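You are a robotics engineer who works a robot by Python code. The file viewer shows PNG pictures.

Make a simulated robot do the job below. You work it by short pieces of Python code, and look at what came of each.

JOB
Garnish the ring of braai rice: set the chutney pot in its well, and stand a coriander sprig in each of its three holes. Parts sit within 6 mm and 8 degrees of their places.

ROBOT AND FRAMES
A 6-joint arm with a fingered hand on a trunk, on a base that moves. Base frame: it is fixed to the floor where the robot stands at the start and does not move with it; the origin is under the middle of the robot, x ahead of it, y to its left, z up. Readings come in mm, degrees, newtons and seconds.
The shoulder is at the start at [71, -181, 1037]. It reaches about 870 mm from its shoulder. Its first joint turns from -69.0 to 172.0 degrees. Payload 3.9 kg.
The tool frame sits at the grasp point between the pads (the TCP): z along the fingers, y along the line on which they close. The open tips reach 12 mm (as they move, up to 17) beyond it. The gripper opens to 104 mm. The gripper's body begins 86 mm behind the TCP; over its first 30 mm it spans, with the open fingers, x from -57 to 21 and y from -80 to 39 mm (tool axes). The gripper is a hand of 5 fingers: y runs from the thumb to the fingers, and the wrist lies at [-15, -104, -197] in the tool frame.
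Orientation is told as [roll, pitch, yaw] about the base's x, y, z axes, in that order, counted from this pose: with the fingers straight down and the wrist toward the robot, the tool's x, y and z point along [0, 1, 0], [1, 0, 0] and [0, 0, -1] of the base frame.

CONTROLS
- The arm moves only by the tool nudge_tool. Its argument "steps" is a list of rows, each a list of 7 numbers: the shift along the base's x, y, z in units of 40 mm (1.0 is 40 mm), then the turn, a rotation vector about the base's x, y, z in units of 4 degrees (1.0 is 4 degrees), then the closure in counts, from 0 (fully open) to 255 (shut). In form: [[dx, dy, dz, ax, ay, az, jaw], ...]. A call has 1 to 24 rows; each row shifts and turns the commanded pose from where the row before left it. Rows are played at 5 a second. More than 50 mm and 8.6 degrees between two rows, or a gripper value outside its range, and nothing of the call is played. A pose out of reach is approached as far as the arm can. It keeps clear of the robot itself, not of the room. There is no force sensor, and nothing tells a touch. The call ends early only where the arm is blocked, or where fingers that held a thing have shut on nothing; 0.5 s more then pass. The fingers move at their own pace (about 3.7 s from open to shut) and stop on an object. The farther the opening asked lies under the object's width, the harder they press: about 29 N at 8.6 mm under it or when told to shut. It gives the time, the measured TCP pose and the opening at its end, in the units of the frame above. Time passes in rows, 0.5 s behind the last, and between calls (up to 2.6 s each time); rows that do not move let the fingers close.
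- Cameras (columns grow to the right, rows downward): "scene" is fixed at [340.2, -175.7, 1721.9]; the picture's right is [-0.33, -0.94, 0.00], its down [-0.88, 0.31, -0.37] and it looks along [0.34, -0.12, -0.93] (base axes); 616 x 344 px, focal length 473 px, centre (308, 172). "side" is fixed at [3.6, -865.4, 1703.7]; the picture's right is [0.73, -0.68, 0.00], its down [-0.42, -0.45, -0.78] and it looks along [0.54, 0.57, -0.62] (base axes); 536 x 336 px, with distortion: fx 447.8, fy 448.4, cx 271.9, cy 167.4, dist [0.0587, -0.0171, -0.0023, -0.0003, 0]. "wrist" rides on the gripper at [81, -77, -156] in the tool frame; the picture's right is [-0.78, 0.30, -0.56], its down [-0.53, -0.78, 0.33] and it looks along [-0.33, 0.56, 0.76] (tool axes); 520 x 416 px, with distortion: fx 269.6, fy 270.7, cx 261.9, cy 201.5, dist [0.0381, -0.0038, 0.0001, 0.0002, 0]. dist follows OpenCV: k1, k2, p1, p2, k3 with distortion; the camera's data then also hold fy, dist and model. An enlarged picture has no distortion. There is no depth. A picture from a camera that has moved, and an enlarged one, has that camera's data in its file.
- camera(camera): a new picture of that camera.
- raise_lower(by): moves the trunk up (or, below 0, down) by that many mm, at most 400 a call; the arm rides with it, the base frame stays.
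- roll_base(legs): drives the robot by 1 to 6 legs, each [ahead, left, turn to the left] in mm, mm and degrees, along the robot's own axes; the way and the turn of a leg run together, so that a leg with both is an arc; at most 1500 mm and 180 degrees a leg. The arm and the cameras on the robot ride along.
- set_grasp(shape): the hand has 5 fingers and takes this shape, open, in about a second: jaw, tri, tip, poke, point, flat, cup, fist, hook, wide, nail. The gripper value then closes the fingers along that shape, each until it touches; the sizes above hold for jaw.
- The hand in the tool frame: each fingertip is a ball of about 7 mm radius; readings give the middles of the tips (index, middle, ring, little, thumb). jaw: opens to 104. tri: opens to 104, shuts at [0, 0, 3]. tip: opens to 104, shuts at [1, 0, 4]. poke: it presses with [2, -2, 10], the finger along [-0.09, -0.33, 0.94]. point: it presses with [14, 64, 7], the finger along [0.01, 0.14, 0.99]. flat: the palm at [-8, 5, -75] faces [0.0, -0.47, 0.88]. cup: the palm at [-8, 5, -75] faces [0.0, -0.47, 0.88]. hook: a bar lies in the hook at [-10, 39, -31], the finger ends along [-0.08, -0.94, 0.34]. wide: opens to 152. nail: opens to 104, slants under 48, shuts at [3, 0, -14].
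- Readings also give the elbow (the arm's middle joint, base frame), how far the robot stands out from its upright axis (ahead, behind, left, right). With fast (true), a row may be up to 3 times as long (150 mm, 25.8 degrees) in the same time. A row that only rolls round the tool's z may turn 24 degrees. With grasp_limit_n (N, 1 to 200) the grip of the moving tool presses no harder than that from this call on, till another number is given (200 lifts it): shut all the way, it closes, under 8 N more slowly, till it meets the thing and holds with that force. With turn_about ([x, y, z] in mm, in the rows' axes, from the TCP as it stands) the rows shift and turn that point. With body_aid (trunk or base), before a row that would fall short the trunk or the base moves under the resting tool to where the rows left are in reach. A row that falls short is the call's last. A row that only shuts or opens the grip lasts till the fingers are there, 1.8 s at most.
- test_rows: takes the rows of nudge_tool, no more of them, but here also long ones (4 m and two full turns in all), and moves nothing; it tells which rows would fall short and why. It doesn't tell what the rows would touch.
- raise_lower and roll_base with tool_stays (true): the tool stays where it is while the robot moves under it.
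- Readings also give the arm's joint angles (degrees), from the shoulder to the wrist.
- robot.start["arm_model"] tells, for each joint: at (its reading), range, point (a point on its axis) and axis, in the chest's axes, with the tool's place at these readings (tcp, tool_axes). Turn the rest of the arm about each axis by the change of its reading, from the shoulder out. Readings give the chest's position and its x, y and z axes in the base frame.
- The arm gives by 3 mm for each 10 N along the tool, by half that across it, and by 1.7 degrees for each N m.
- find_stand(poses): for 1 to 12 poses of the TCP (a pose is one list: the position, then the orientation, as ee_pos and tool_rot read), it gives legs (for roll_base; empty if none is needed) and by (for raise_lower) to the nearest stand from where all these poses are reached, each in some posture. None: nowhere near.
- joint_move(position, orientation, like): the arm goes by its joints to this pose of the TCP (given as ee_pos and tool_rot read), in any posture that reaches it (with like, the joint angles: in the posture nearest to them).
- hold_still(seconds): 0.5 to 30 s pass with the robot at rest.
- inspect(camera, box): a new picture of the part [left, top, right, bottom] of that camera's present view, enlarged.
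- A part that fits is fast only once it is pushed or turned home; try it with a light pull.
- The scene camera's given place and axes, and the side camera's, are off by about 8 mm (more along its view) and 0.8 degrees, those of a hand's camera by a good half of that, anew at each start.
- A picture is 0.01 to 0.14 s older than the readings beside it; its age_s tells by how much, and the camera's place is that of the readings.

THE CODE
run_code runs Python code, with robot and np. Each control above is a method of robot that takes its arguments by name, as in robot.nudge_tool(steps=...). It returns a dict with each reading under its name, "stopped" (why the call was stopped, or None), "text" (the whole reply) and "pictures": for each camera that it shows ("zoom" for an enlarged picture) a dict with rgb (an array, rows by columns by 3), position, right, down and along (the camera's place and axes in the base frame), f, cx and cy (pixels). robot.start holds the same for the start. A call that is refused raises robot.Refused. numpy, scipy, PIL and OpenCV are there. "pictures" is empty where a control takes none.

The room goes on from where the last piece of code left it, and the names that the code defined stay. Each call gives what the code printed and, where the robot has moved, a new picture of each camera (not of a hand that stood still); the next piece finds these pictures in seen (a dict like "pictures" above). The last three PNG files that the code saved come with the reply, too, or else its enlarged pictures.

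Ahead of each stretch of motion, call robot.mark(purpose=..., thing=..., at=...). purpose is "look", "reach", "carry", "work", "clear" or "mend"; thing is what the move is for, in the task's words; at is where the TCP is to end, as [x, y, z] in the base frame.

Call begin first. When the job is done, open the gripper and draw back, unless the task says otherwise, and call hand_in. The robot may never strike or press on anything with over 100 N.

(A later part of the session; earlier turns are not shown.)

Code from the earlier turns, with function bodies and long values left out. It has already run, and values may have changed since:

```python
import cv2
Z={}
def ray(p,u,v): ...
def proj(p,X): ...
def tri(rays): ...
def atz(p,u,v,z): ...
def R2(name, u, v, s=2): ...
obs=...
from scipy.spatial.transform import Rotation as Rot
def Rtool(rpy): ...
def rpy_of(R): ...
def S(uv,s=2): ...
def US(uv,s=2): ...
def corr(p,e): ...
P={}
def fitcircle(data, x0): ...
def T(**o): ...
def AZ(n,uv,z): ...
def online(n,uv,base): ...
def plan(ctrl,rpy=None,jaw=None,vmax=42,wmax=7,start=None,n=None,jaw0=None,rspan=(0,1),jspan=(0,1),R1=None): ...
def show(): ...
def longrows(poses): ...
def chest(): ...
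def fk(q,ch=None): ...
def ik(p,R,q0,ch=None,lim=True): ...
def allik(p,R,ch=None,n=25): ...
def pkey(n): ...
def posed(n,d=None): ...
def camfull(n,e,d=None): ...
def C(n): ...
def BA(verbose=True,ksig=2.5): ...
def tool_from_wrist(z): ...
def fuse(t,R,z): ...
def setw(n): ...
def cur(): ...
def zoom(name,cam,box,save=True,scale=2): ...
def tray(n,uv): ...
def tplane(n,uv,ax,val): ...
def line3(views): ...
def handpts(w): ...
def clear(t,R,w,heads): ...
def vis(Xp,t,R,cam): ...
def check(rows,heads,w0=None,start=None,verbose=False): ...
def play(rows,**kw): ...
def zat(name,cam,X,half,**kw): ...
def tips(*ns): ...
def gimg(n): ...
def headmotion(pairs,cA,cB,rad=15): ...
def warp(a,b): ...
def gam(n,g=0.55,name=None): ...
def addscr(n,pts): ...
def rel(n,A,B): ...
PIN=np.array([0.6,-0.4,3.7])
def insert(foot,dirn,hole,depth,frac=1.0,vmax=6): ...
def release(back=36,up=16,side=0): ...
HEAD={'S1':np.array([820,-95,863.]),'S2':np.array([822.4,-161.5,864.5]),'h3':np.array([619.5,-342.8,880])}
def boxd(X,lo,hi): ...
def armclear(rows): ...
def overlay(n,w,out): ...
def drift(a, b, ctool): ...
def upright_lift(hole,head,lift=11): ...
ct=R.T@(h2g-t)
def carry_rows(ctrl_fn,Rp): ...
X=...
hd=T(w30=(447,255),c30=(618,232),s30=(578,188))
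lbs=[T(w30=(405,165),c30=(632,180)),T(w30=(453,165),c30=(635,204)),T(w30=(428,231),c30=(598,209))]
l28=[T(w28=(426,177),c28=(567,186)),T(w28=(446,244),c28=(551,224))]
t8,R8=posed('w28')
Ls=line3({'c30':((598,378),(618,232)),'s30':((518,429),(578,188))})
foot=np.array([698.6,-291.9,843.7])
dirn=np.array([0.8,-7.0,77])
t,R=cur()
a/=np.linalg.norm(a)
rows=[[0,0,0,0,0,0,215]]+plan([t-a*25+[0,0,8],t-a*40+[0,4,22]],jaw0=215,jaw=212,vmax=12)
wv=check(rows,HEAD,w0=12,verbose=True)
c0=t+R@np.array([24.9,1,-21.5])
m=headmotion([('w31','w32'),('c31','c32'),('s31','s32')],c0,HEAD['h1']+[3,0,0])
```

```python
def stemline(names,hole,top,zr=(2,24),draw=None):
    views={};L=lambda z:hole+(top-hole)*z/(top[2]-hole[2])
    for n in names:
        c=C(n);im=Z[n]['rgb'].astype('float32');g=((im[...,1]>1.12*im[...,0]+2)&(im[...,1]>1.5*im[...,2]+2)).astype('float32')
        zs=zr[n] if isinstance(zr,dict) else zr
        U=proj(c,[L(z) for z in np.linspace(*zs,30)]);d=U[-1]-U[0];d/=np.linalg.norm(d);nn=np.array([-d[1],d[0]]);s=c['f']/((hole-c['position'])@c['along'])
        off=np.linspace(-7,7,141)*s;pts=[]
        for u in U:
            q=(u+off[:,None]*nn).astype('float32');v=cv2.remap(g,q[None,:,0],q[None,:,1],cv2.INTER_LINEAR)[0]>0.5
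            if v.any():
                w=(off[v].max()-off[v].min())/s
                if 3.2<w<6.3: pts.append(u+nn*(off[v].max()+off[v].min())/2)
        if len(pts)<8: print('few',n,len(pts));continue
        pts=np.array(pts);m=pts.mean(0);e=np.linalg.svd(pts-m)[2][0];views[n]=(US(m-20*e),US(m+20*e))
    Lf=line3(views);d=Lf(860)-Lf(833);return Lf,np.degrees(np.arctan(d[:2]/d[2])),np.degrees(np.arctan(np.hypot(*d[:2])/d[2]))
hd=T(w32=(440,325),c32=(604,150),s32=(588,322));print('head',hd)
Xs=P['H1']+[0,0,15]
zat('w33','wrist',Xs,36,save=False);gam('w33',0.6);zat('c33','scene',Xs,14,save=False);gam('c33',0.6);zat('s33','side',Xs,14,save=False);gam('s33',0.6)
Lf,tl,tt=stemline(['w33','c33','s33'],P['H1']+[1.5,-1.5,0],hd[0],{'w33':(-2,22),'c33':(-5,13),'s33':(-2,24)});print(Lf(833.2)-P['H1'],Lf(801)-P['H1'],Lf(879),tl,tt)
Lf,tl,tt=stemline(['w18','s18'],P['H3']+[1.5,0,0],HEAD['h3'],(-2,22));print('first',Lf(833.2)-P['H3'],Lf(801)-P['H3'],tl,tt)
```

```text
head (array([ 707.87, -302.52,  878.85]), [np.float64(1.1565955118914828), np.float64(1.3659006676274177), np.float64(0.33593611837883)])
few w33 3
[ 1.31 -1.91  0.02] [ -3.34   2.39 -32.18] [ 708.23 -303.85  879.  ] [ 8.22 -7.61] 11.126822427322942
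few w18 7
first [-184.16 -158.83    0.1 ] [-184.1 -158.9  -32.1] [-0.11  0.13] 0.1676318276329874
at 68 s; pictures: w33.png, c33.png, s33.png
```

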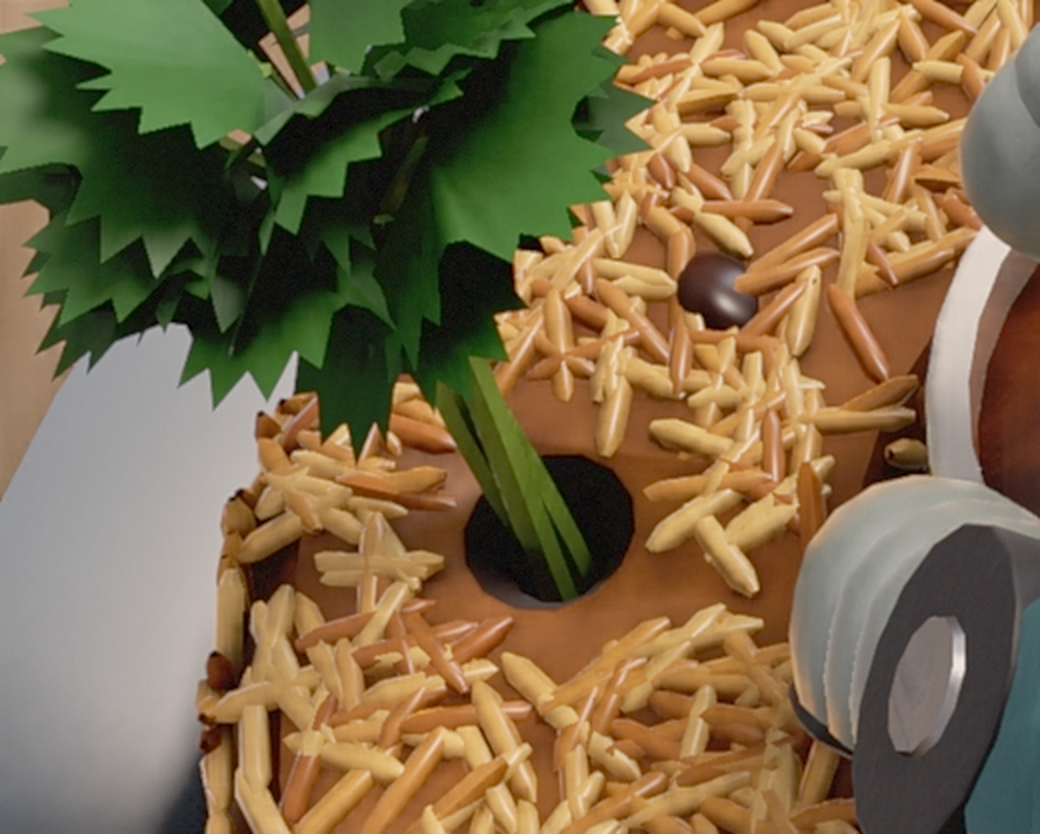

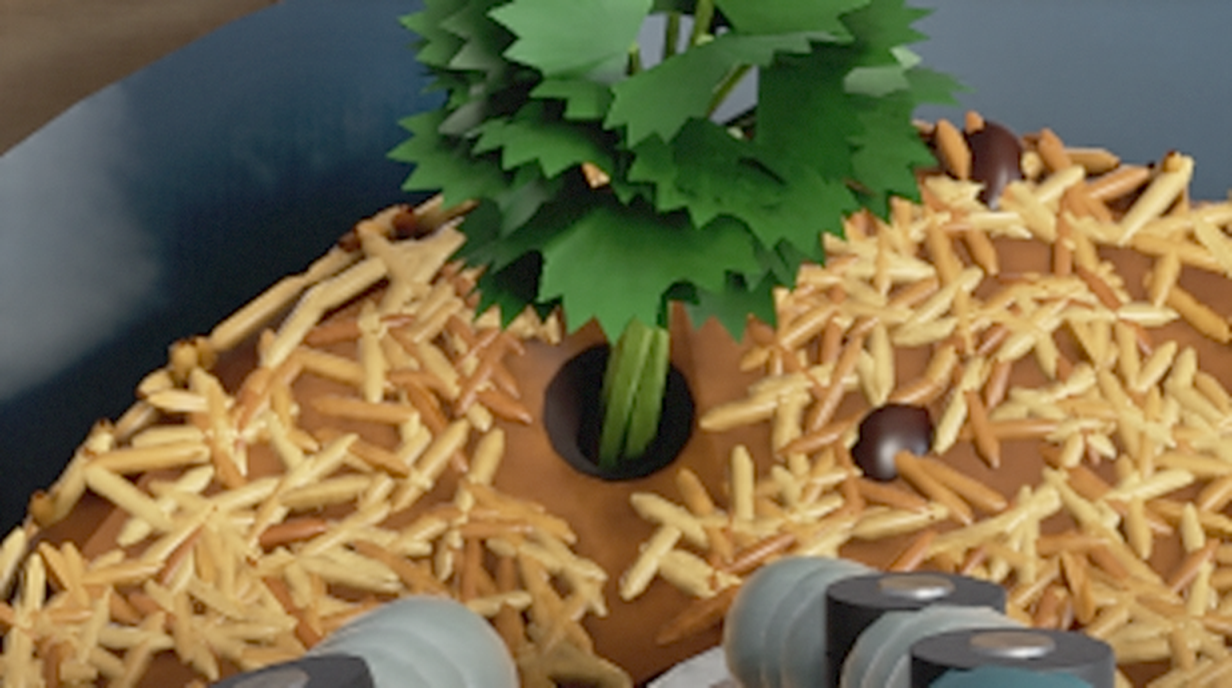

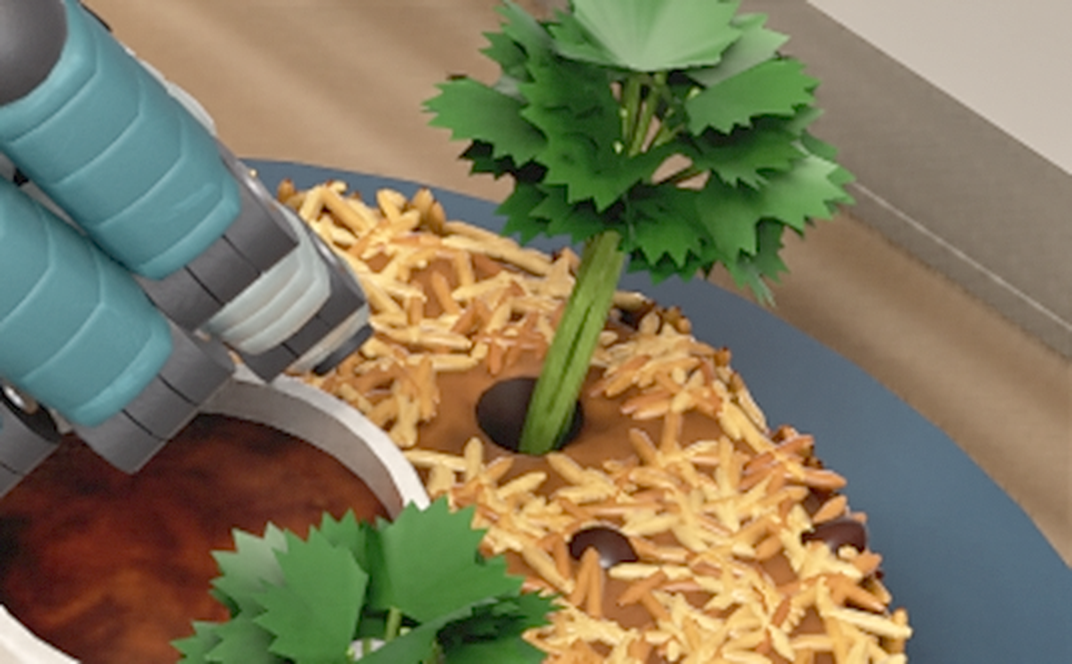

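```python
h1=np.array([708.1,-303.2,879.]);HEAD['h1']=h1
Rg=Rtool([36,0,-105]);G=h1+[0,0,0.5]-Rg@np.array([0.2,-0.4,3.5]);t,R=cur()
jw=int(255*(1-52/104))
rows=plan([t+[-2,-6,3],G+[-38,10,0],G],R1=Rg,jaw=jw,n=11,rspan=(0,0.5),jspan=(0,0.03))
wv=check(rows,HEAD,verbose=True)
if min(wv.values())>=1:
    robot.mark(purpose='mend',thing='coriander sprig',at=[float(x) for x in G])
    play(rows);X=cur()[0]
    zat('w34','wrist',X,75,save=False);gam('w34',0.7);zat('c34','scene',X,29,save=False);gam('c34',0.7);zat('s34','side',X,28,save=False);gam('s34',0.7)
    print(headmotion([('c32','c34'),('s32','s34'),('w32','w34')],h1,h1));t,R=cur();print(R.T@(h1-t))
```

```text
[ 659.4  -282.93  880.82] [  42.   -5. -105.] 21 [ 56. -12.  83. -62. -93. 101.] {}
[ 660.5  -286.    881.81] [  41.   -4. -105.] 26 [ 57. -11.  82. -60. -94. 101.] {'h3': 14}
[ 664.93 -289.45  882.3 ] [  40.   -3. -105.] 32 [ 59. -10.  81. -58. -95. 101.] {'h3': 12}
[ 670.84 -292.24  882.4 ] [  38.   -2. -105.] 37 [ 60.  -9.  79. -56. -97. 101.] {'h3': 12}
[ 676.97 -294.54  882.38] [  37.   -1. -105.] 43 [ 62.  -8.  76. -54. -98. 101.] {'h3': 14, 'h1': 14}
[ 683.18 -296.59  882.33] [  36.    0. -105.] 48 [ 64.  -8.  74. -52. -98. 102.] {'h1': 12}
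[ 689.45 -298.49  882.28] [  36.    0. -105.] 52 [ 65.  -7.  73. -52. -98. 103.] {'h1': 10}
[ 695.74 -300.28  882.24] [  36.    0. -105.] 52 [ 65.  -7.  71. -51. -97. 103.] {'h1': 8}
[ 701.21 -301.78  882.22] [  36.    0. -105.] 52 [ 66.  -7.  69. -51. -97. 104.] {'h1': 7}
[ 704.59 -302.68  882.21] [  36.    0. -105.] 52 [ 67.  -6.  68. -51. -96. 104.] {'h1': 7}
[ 705.85 -303.01  882.21] [  36.    0. -105.] 52 [ 67.  -6.  67. -50. -96. 105.] {'h1': 7}
11 rows {'pot': 17, 'ring': 35, 'rack': 100, 'wall': 167, 'S1': 175, 'h3': 12, 'h1': 7, 'O1': 105, 'O2': 112} q [ 56. -12.  67. -62. -98. 101.   0.] [ 67.  -6.  83. -50. -93. 105.   0.]
{'stopped': None, 'clock': 70.2, 'ee_pos': [707.0, -302.8, 881.6], 'tool_rot': [36.0, 0.0, -105.1], 'opening': 50.0, 'fingertips': [[-0.4, 33.2, 4.2], [-8.3, -3.4, -47.4], [-25.0, -6.8, -55.4], [-35.9, -8.0, -61.5], [0.3, -34.1, 2.6]], 'joint angles': [67.0, -7.1, 0.0, 67.6, -51.3, -96.4, 104.7], 'elbow': [350.3, -142.1, 865.7], 'chest position': [35.7, -0.9, 1045.1]}
cmd [ 706.1  -301.89  881.81] [  35.86   -0.01 -105.1 ] fused [ 706.84 -302.65  881.11] [  36.02   -0.04 -105.13]
(array([-2.51,  2.16,  5.52,  8.19, 22.02, -4.32]), np.float64(0.23341560646282672), [6, 2, 4])
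[-0.14  0.2   2.51]
at 70 s; pictures: scene, wrist, side, w34.png, c34.png, s34.png
```

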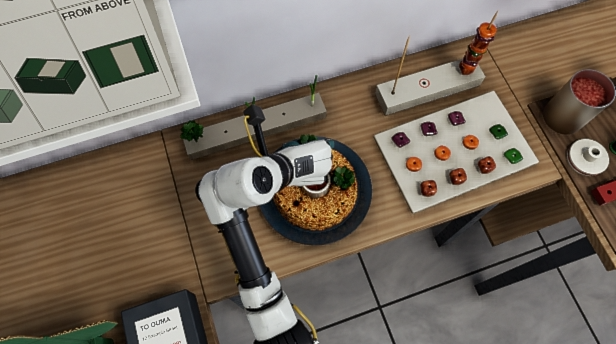

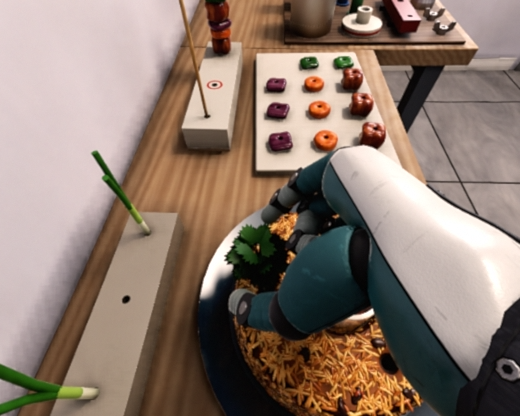

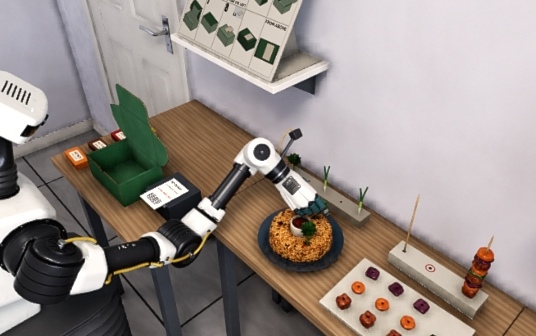

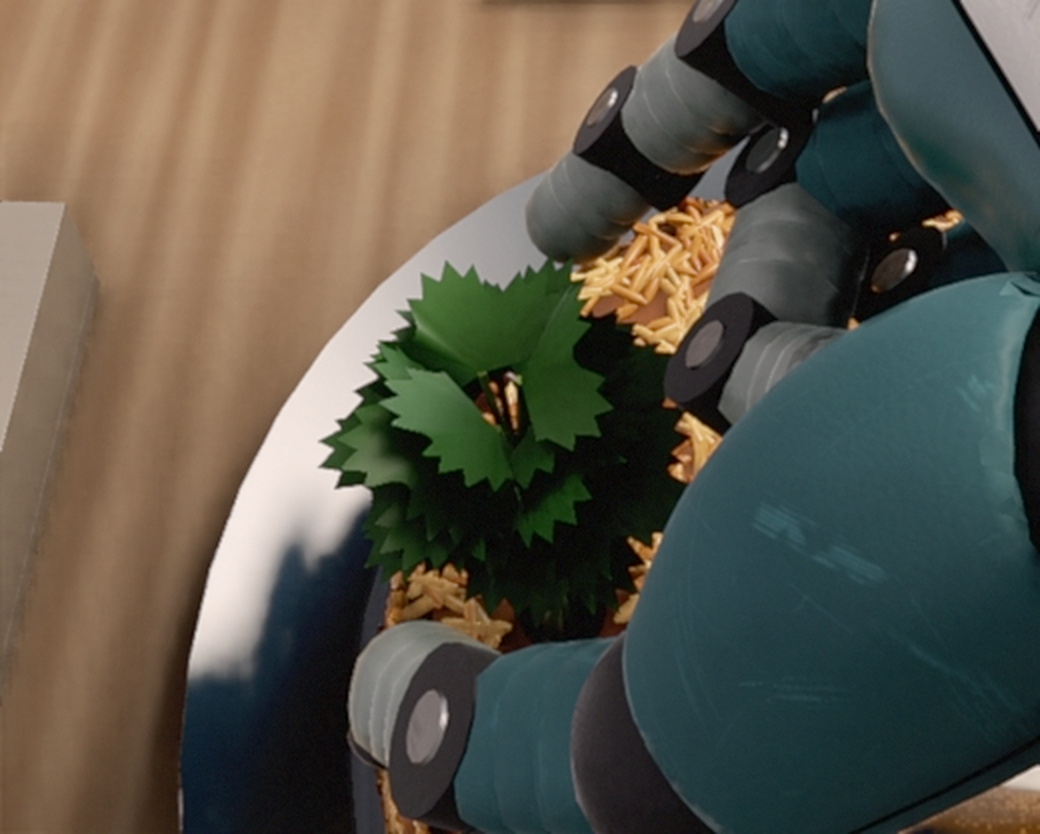

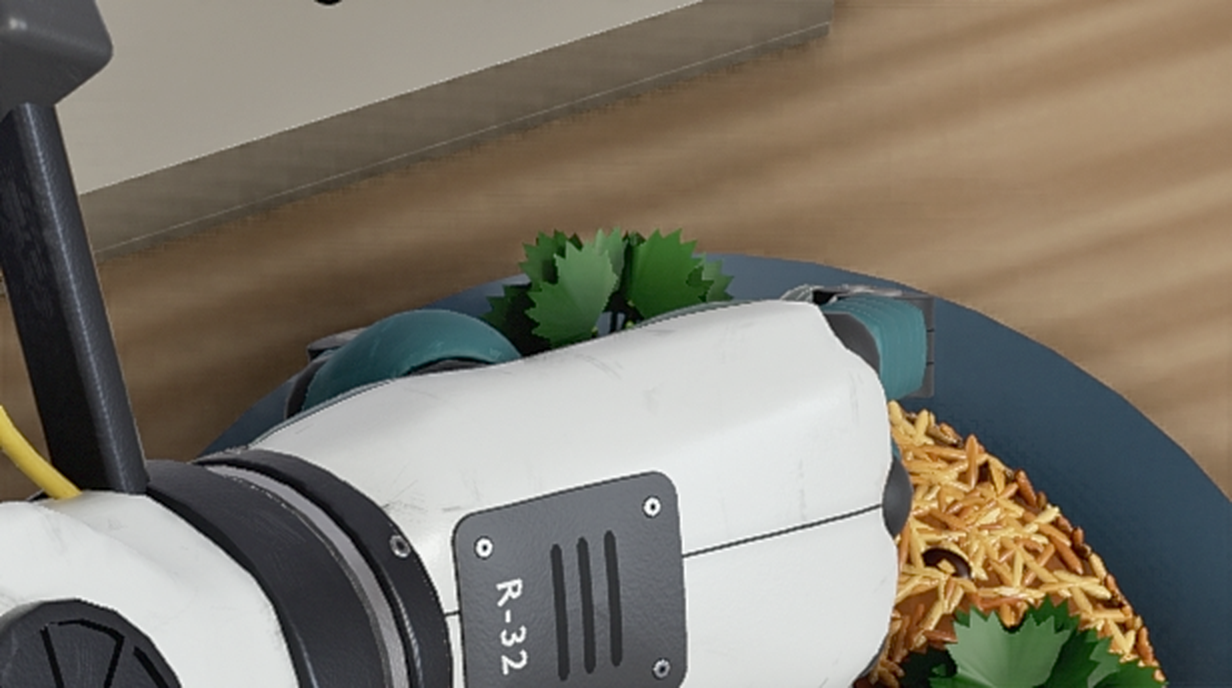

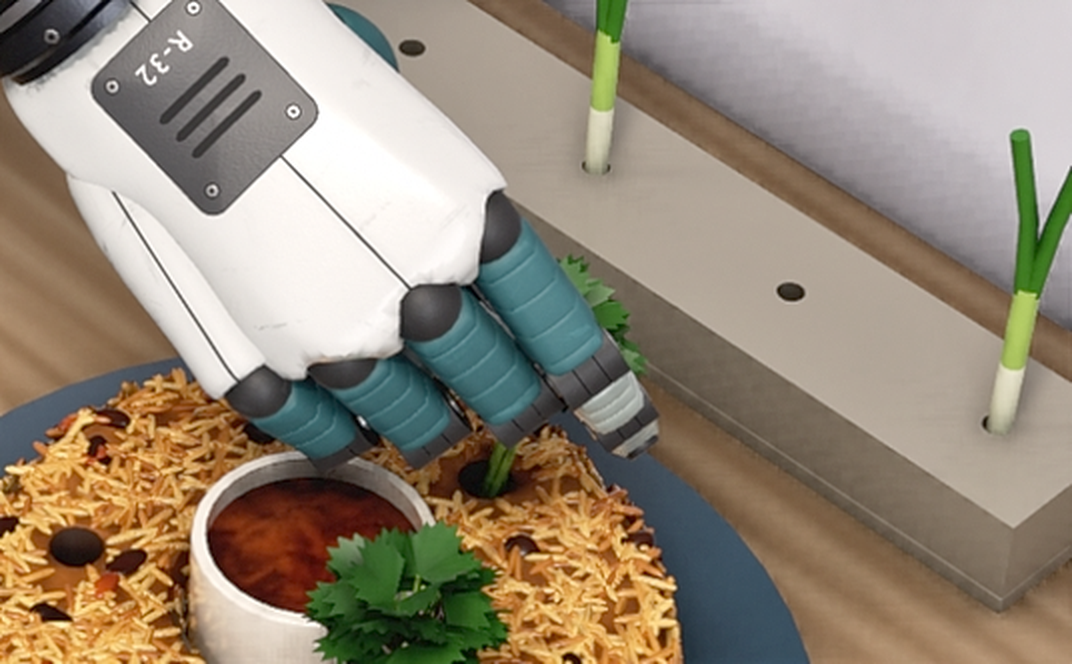

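```python
play([[0,0,0,0,0,0,255],[0,0,0,0,0,0,255]],grasp_limit_n=1.2)
zat('w35','wrist',X,75,save=False);gam('w35',0.7);zat('c35','scene',X,29,save=False);gam('c35',0.7);zat('s35','side',X,28,save=False);gam('s35',0.7)
print(drift('w34','w35',np.array([0,0,2.5])))
```

```text
{'stopped': None, 'clock': 71.3, 'ee_pos': [706.8, -302.8, 881.6], 'tool_rot': [36.0, 0.0, -105.1], 'opening': 43.2, 'fingertips': [[-0.1, 27.9, 3.3], [-7.8, -3.2, -48.4], [-23.9, -6.8, -56.8], [-36.3, -7.0, -62.7], [-0.8, -29.8, 3.1]], 'joint angles': [66.9, -7.1, 0.0, 67.7, -51.3, -96.4, 104.6], 'elbow': [350.3, -142.1, 865.7], 'chest position': [35.6, -0.8, 1045.1]}
cmd [ 706.1  -301.89  881.81] [  35.86   -0.01 -105.1 ] fused [ 706.59 -302.61  881.11] [  36.02   -0.05 -105.12]
[0.53 1.42]
at 71 s; pictures: scene, wrist, side, w35.png, c35.png, s35.png
```

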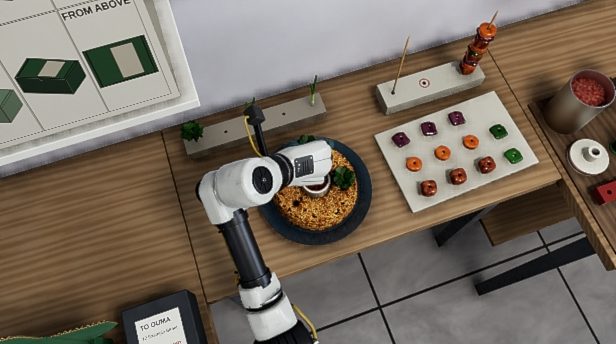

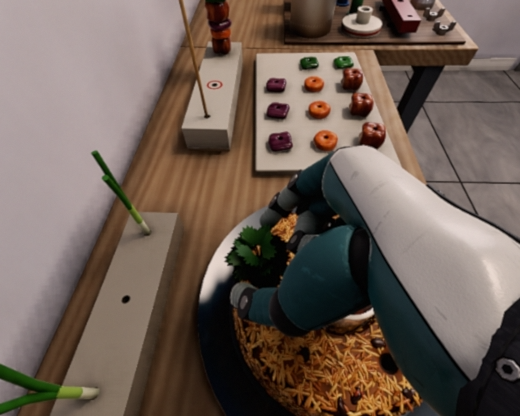

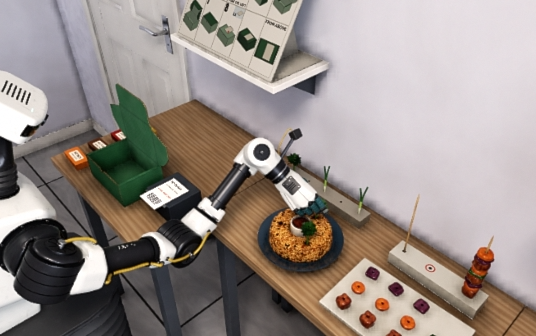

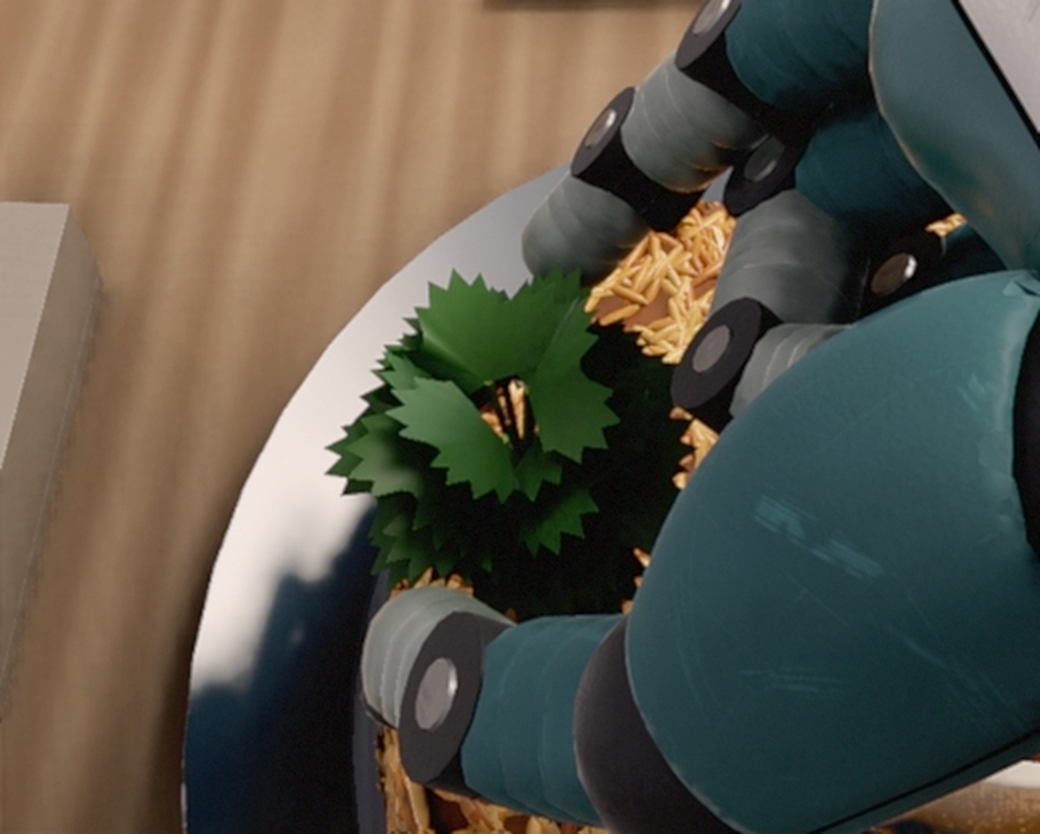

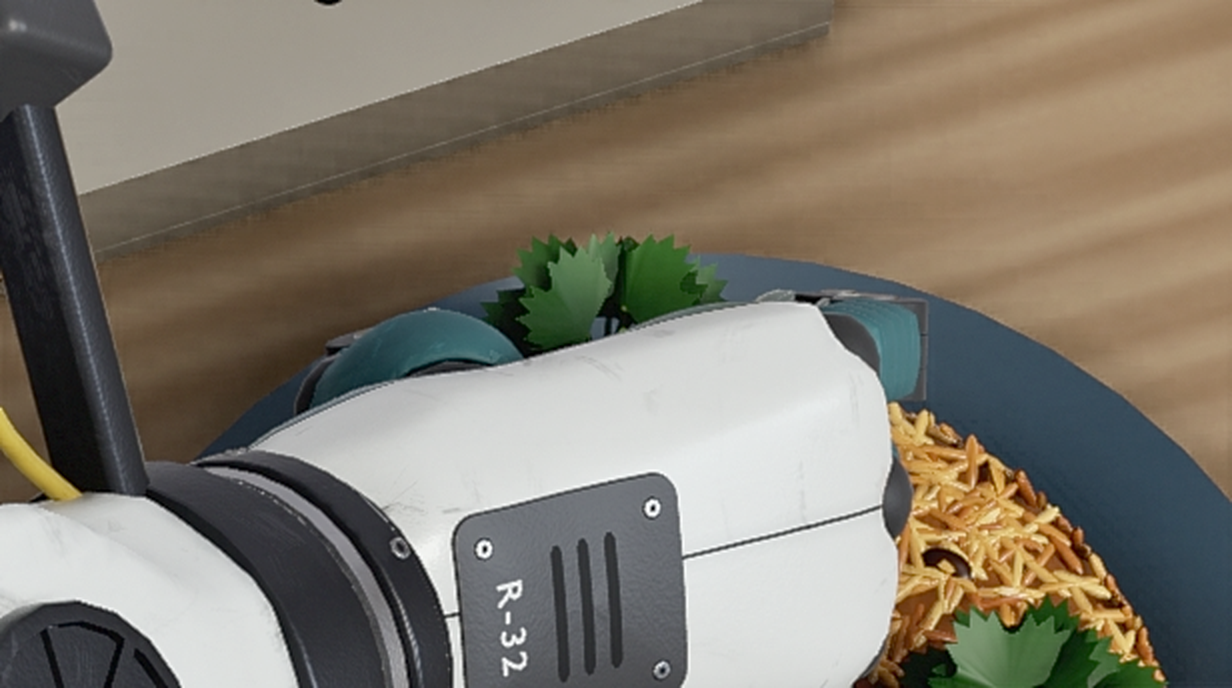

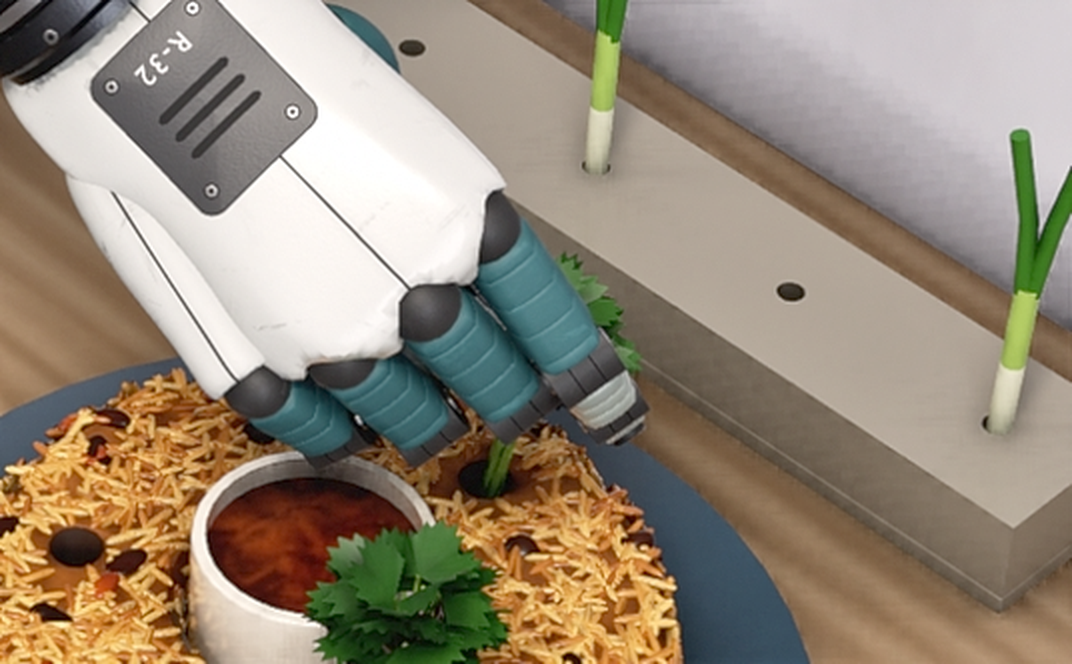

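```python
t,R=cur();hc=np.array([707.5,-301.6,879.]);d=np.array([6.1,-4.5,46.]);d/=np.linalg.norm(d);Q=Rot.from_rotvec(np.cross(d,[0,0,1.]))
end=np.r_[P['H1'][:2]+[-0.8,0.6],880.]+Q.apply(t-hc)
rows=plan([end],R1=Q.as_matrix()@R,n=5);wv=check(rows,{'h3':HEAD['h3']},w0=60)
play(rows)
zat('w36','wrist',cur()[0],75,save=False);gam('w36',0.7);zat('c36','scene',X,29,save=False);gam('c36',0.7);zat('s36','side',Xs,14,save=False);gam('s36',0.6)
print(drift('w35','w36',np.array([0,0,2.5])));t2,R2_=cur();print(t2+R2_@R.T@(hc-t),P['H1'])
```

```text
5 rows {'pot': 22, 'ring': 36, 'rack': 99, 'wall': 166, 'h3': 21, 'O1': 104, 'O2': 113} q [ 60.  -9.  68. -58. -96. 105.   0.] [ 66.  -7.  74. -51. -89. 108.   0.]
{'stopped': None, 'clock': 72.8, 'ee_pos': [699.1, -295.1, 882.2], 'tool_rot': [44.6, -3.1, -105.2], 'opening': 42.4, 'fingertips': [[-0.1, 27.9, 3.3], [-7.8, -3.2, -48.4], [-23.5, -7.3, -58.3], [-36.5, -8.0, -63.5], [0.2, -28.6, 2.3]], 'joint angles': [60.4, -9.7, 0.0, 74.3, -58.8, -89.4, 107.9], 'elbow': [328.0, -126.0, 837.2], 'chest position': [35.4, -0.7, 1045.1]}
cmd [ 697.83 -295.31  882.76] [  44.55   -3.39 -105.35] fused [ 698.85 -295.34  883.16] [  44.56   -3.2  -105.28]
[0.89 1.12]
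[ 700.03 -294.52  881.1 ] [ 700.3  -295.82  833.18]
at 73 s; pictures: scene, wrist, side, w36.png, c36.png, s36.png
```

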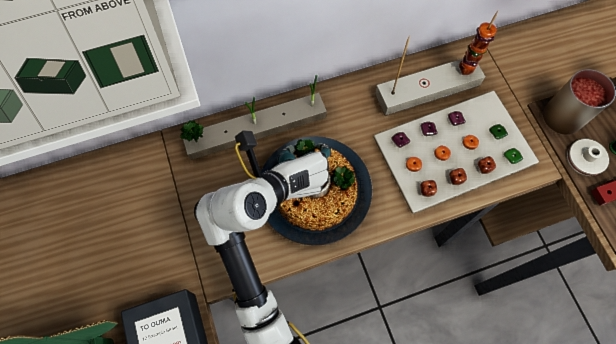

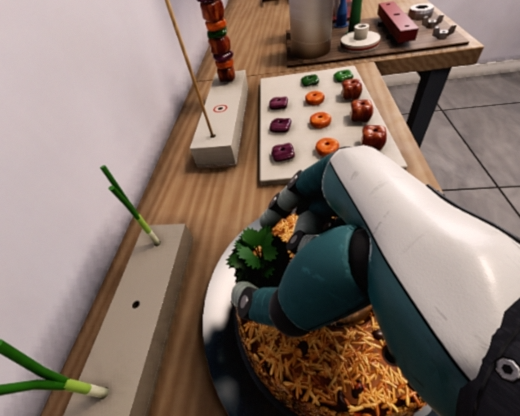

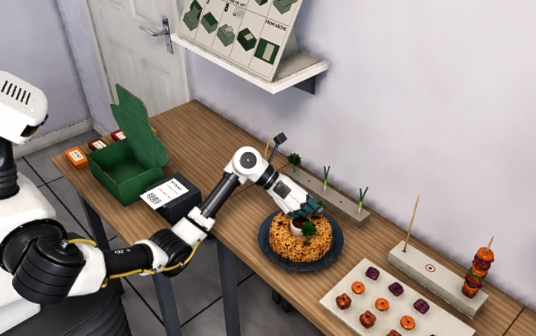

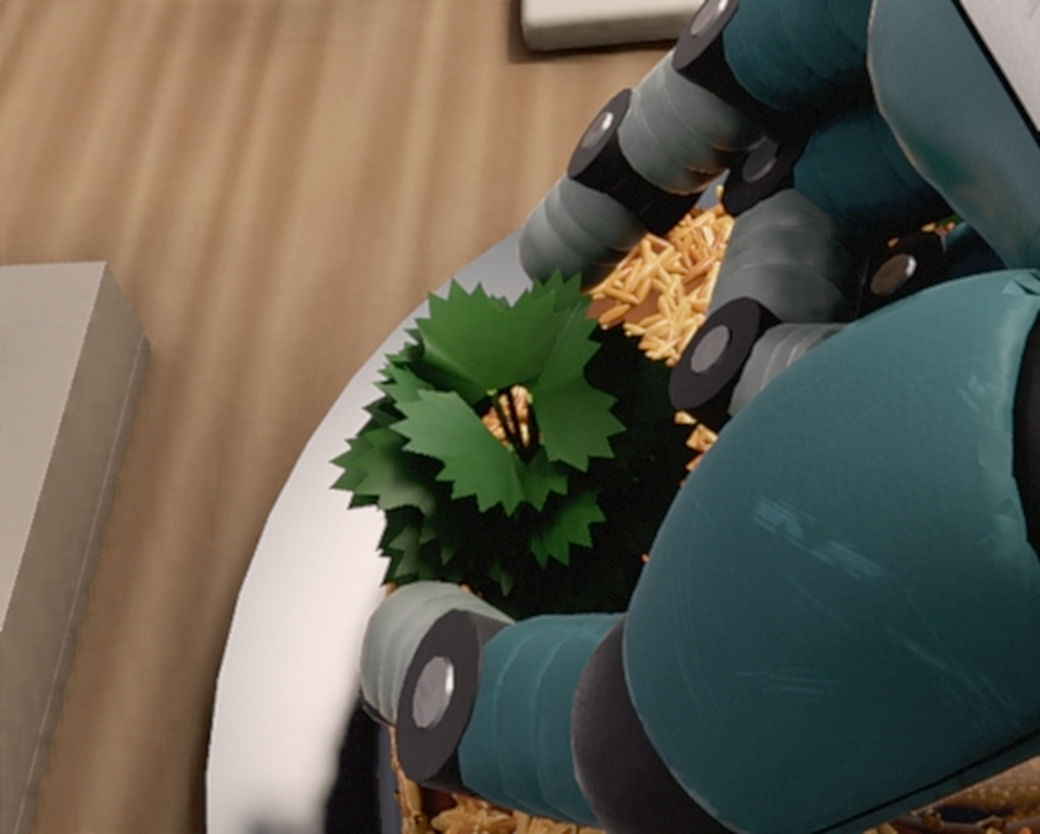

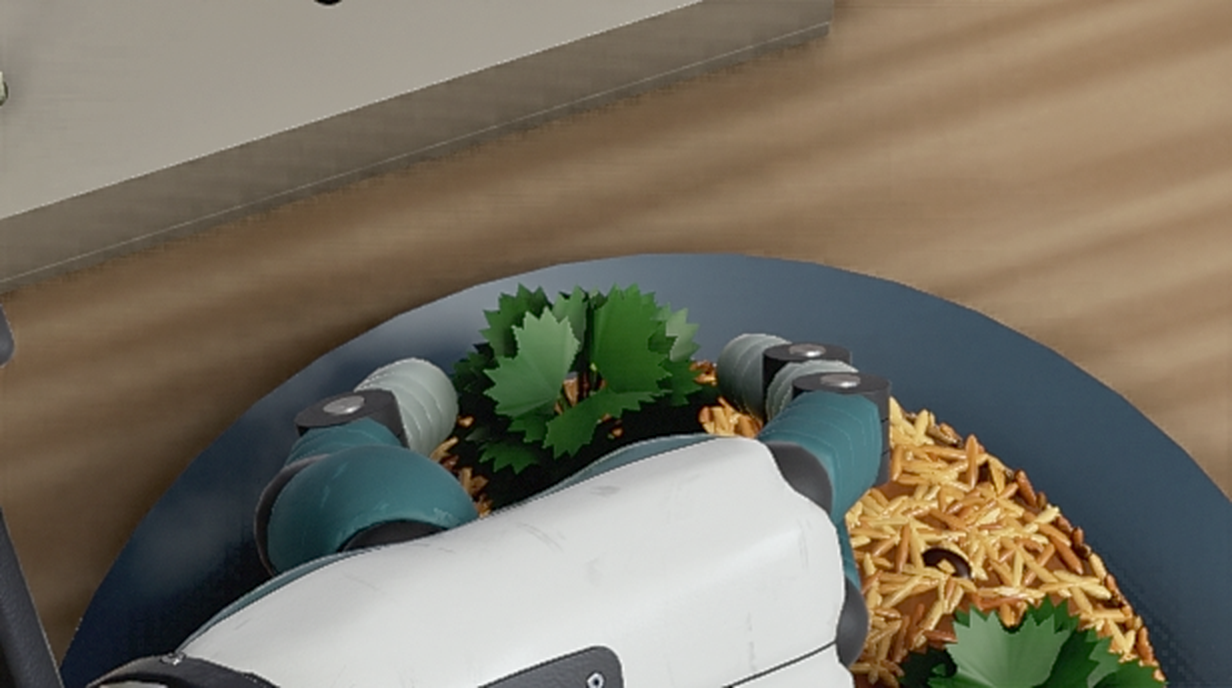

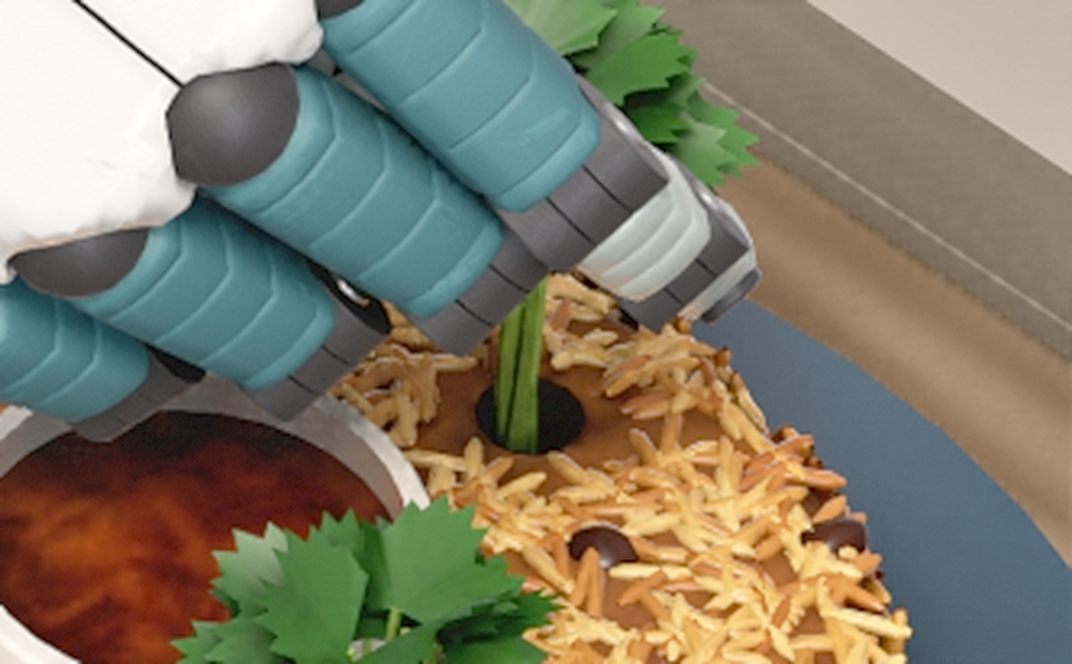

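```python
def sideoff(n,a,b,hole):
    o,d1=ray(C(n),*S(a));_,d2=ray(C(n),*S(b));N=np.cross(d1,d2);N/=np.linalg.norm(N);N*=np.sign(N@C(n)['right'])
    return [round(float(-(hole+[0,0,z]-o)@N),2) for z in(-32,0,46)],N
print('before',sideoff('s33',(540,445),(604,250),P['H1']),'now',sideoff('s36',(517,445),(521,325),P['H1']))
A=np.array([T(w32=(418,270),c32=(616,102))[0],T(w32=(424,302),c32=(585,132))[0]])
B=np.array([T(w36=(494,395),c36=(591,367))[0],T(w36=(516,452),c36=(560,396))[0]]);print(A,B,h1+(B-A).mean(0)*0.88-P['H1'])
```

```text
before ([-2.82, 2.45, 10.03], array([ 0.49, -0.86, -0.16])) now ([-0.02, -1.14, -2.75], array([ 0.66, -0.75,  0.03]))
[[ 711.33 -306.84  885.2 ]
 [ 707.91 -300.03  886.79]] [[ 701.64 -297.02  886.92]
 [ 699.21 -290.72  884.44]] [-0.29  1.04 45.55]
at 73 s; pictures: none, as the robot has not moved
```

```python
t,R=cur();a=np.cross([0,0,1.],R[:,1]);a/=np.linalg.norm(a);HEAD['h1']=P['H1']+[-2,2.5,46]
t1=t-[0,0,1.2]
rows=[[0,0,-1.2/40,0,0,0,255],[0,0,0,0,0,0,112]]+plan([t1-a*22+[0,0,8],t1-a*40+[0,6,20]],jaw0=112,jaw=112,vmax=12,start=(t1,R))
wv=check(rows[1:],HEAD,w0=58,verbose=True)
robot.mark(purpose='clear',thing='coriander sprig',at=[float(x) for x in t+40*np.sum(rows,0)[:3]])
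play(rows)
zat('w37','wrist',HEAD['h1']-[0,0,15],75,save=False);gam('w37',0.7);zat('c37','scene',X-[15,0,30],29,save=False);gam('c37',0.7);zat('s37','side',Xs,14,save=False);gam('s37',0.6)
```

```text
[ 698.85 -295.34  883.16] [  45.   -3. -105.] 58 [ 61.  -9.  74. -58. -89. 108.] {'h1': 6}
[ 696.84 -294.78  883.93] [  45.   -3. -105.] 58 [ 60.  -9.  74. -58. -90. 108.] {'h1': 8}
[ 691.55 -293.17  886.08] [  45.   -3. -105.] 58 [ 60. -10.  76. -59. -90. 107.] {'h1': 9}
[ 683.2  -290.19  889.86] [  45.   -3. -105.] 58 [ 59. -10.  78. -59. -91. 105.] {'h1': 12}
[ 673.98 -286.23  894.64] [  45.   -3. -105.] 58 [ 58. -11.  81. -60. -92. 104.] {}
[ 666.38 -282.37  899.13] [  45.   -3. -105.] 58 [ 58. -12.  83. -61. -93. 103.] {}
[ 661.9  -279.8   902.04] [  45.   -3. -105.] 58 [ 58. -13.  84. -62. -93. 102.] {}
[ 660.26 -278.8   903.16] [  45.   -3. -105.] 58 [ 58. -13.  84. -62. -93. 102.] {}
8 rows {'pot': 23, 'ring': 37, 'rack': 104, 'wall': 172, 'S1': 171, 'h3': 21, 'h1': 6, 'O1': 107, 'O2': 120} q [ 58. -13.  74. -62. -93. 102.   0.] [ 61.  -9.  84. -58. -89. 108.   0.]
{'stopped': None, 'clock': 75.6, 'ee_pos': [657.7, -280.1, 901.2], 'tool_rot': [44.6, -3.1, -105.2], 'opening': 58.2, 'fingertips': [[0.8, 36.0, 3.6], [-7.7, -2.8, -46.5], [-24.2, -7.2, -56.7], [-35.7, -8.1, -62.1], [0.3, -37.3, 2.5]], 'joint angles': [57.1, -13.5, 0.0, 84.8, -62.8, -93.1, 101.5], 'elbow': [314.0, -104.1, 823.8], 'chest position': [35.3, -0.6, 1045.1]}
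cmd [ 659.24 -278.77  901.56] [  44.55   -3.39 -105.35] fused [ 658.48 -279.45  901.05] [  44.6    -3.16 -105.28]
at 76 s; pictures: scene, wrist, side, w37.png, c37.png, s37.png
```

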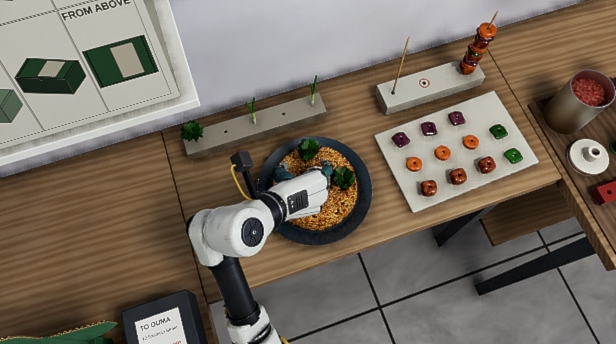

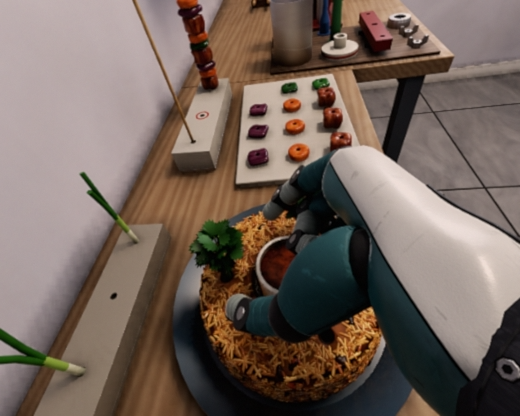

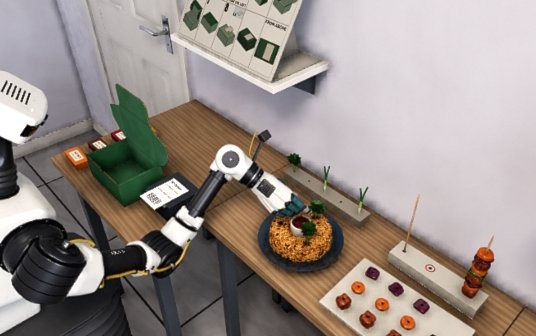

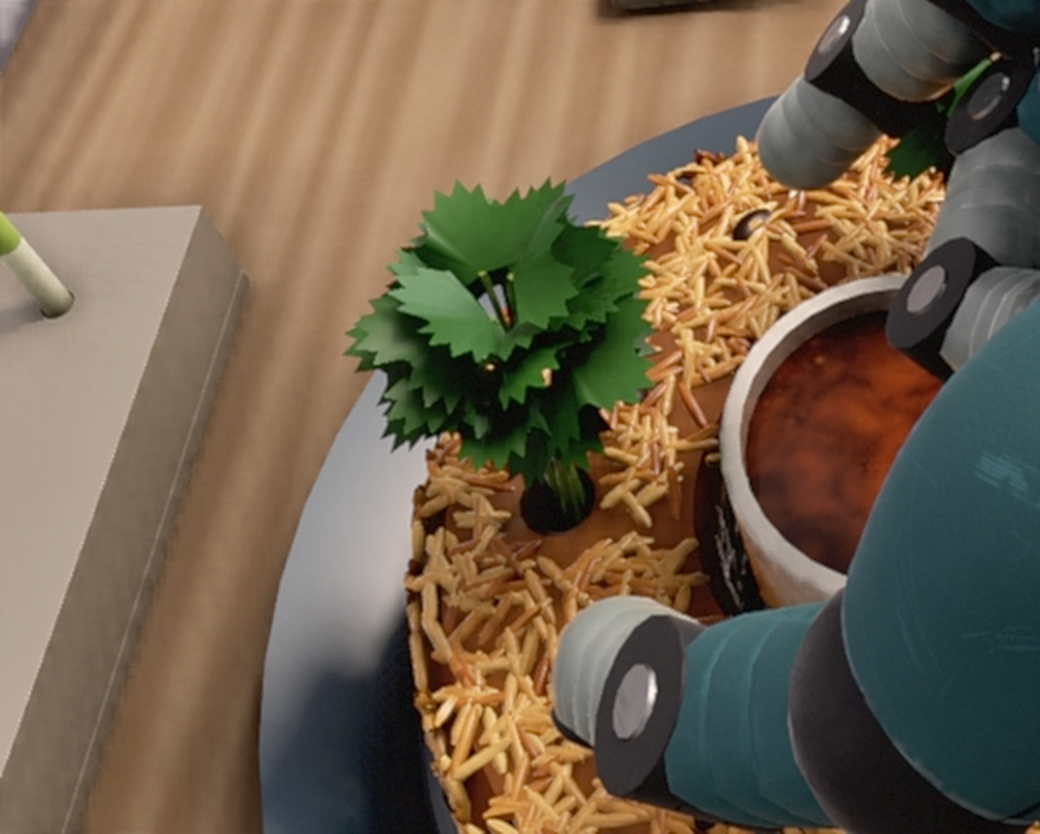

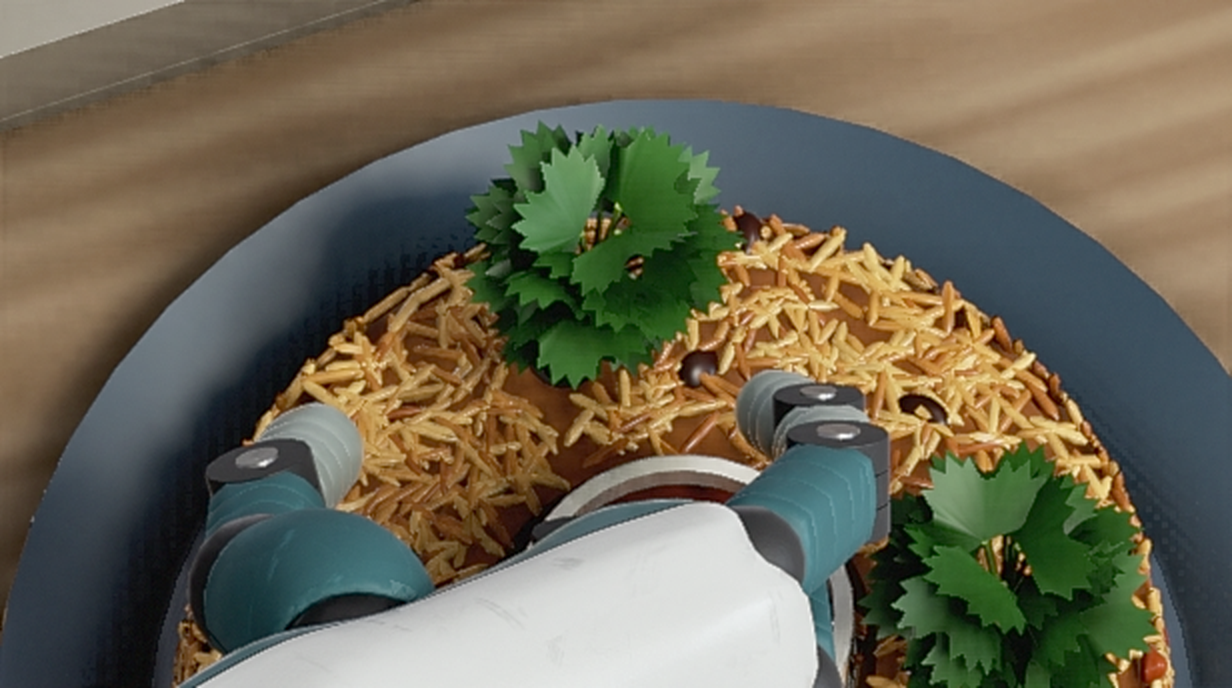

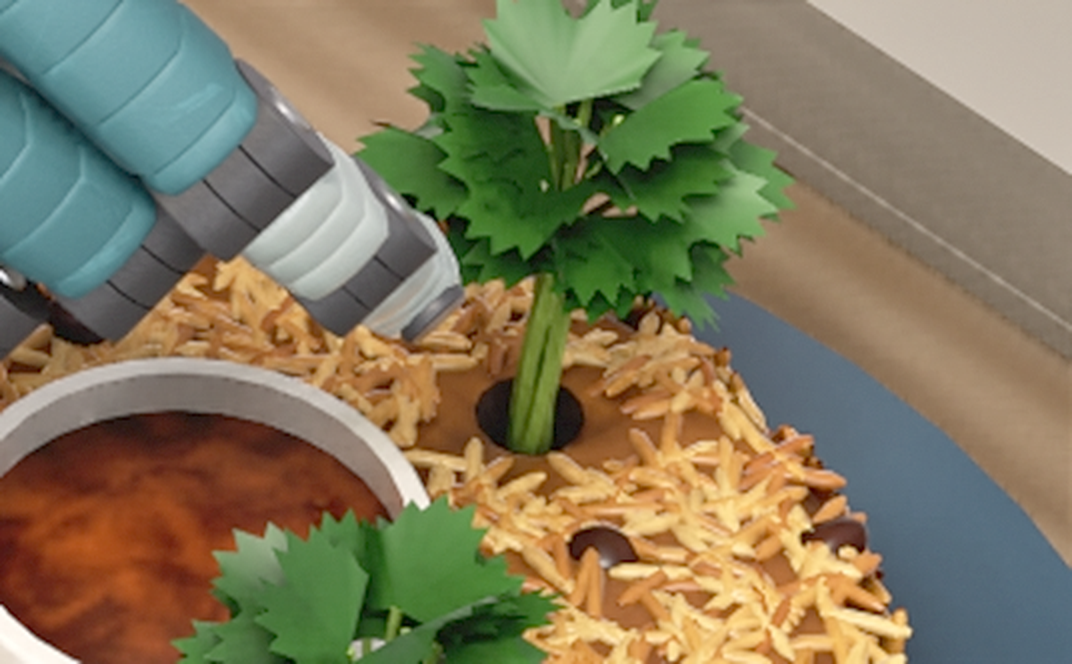

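```python
B=np.array([T(w37=(483,276),c37=(617,207))[0],T(w37=(494,314),c37=(587,241))[0]]);print(B,h1+(B-A).mean(0)*0.88-P['H1'])
hd=T(w37=(505,328),c37=(603,250),s37=(574,158));print(hd,hd[0]-P['H1'])
print(sideoff('s37',(530,445),(552,295),P['H1']))
Lf=line3({'s37':((530,445),(552,295)),'w37':((571,505),(505,328)),'c37':((603,250),tuple(US(proj(C('c37'),P['H1']+[-1,-1.8,0]))[0]))})
print(Lf(801)-P['H1'],Lf(833.2)-P['H1'],Lf(879)-P['H1'])
# rigid motions between the known states of this sprig
m=headmotion([('c31','c37'),('s31','s37')],np.array([702.35,-295.64,889.71]),hd[0]);print('from held-upright',m)
m=headmotion([('c32','c37'),('s32','s37'),('w32','w37')],np.array([707.87,-302.52,878.85]),hd[0]);print('from leaning',m)
zat('w38','wrist',Xs,36,save=False);gam('w38',0.45)
```

```text
[[ 700.19 -305.21  885.44]
 [ 697.   -298.72  884.95]] [-1.9  -6.08 45.12]
(array([ 697.68, -301.12,  878.59]), [np.float64(0.5892035490961407), np.float64(0.7408647596421335), np.float64(0.7445370574328567)]) [-2.62 -5.3  45.41]
([-0.66, 0.77, 2.81], array([ 0.6 , -0.8 , -0.04]))
[ -0.4    0.92 -32.18] [-1.33 -1.82  0.02] [-2.65 -5.73 45.82]
from held-upright (array([ -4.75,  -5.52, -12.22,   6.23,  -2.81,  -2.13]), np.float64(0.14416344423680633), [42, 12])
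from leaning (array([-10.44,   1.7 ,  -0.17,  -3.1 ,  -6.86,   0.75]), np.float64(0.34031764939647063), [39, 22, 30])
at 76 s; pictures: w38.png
```

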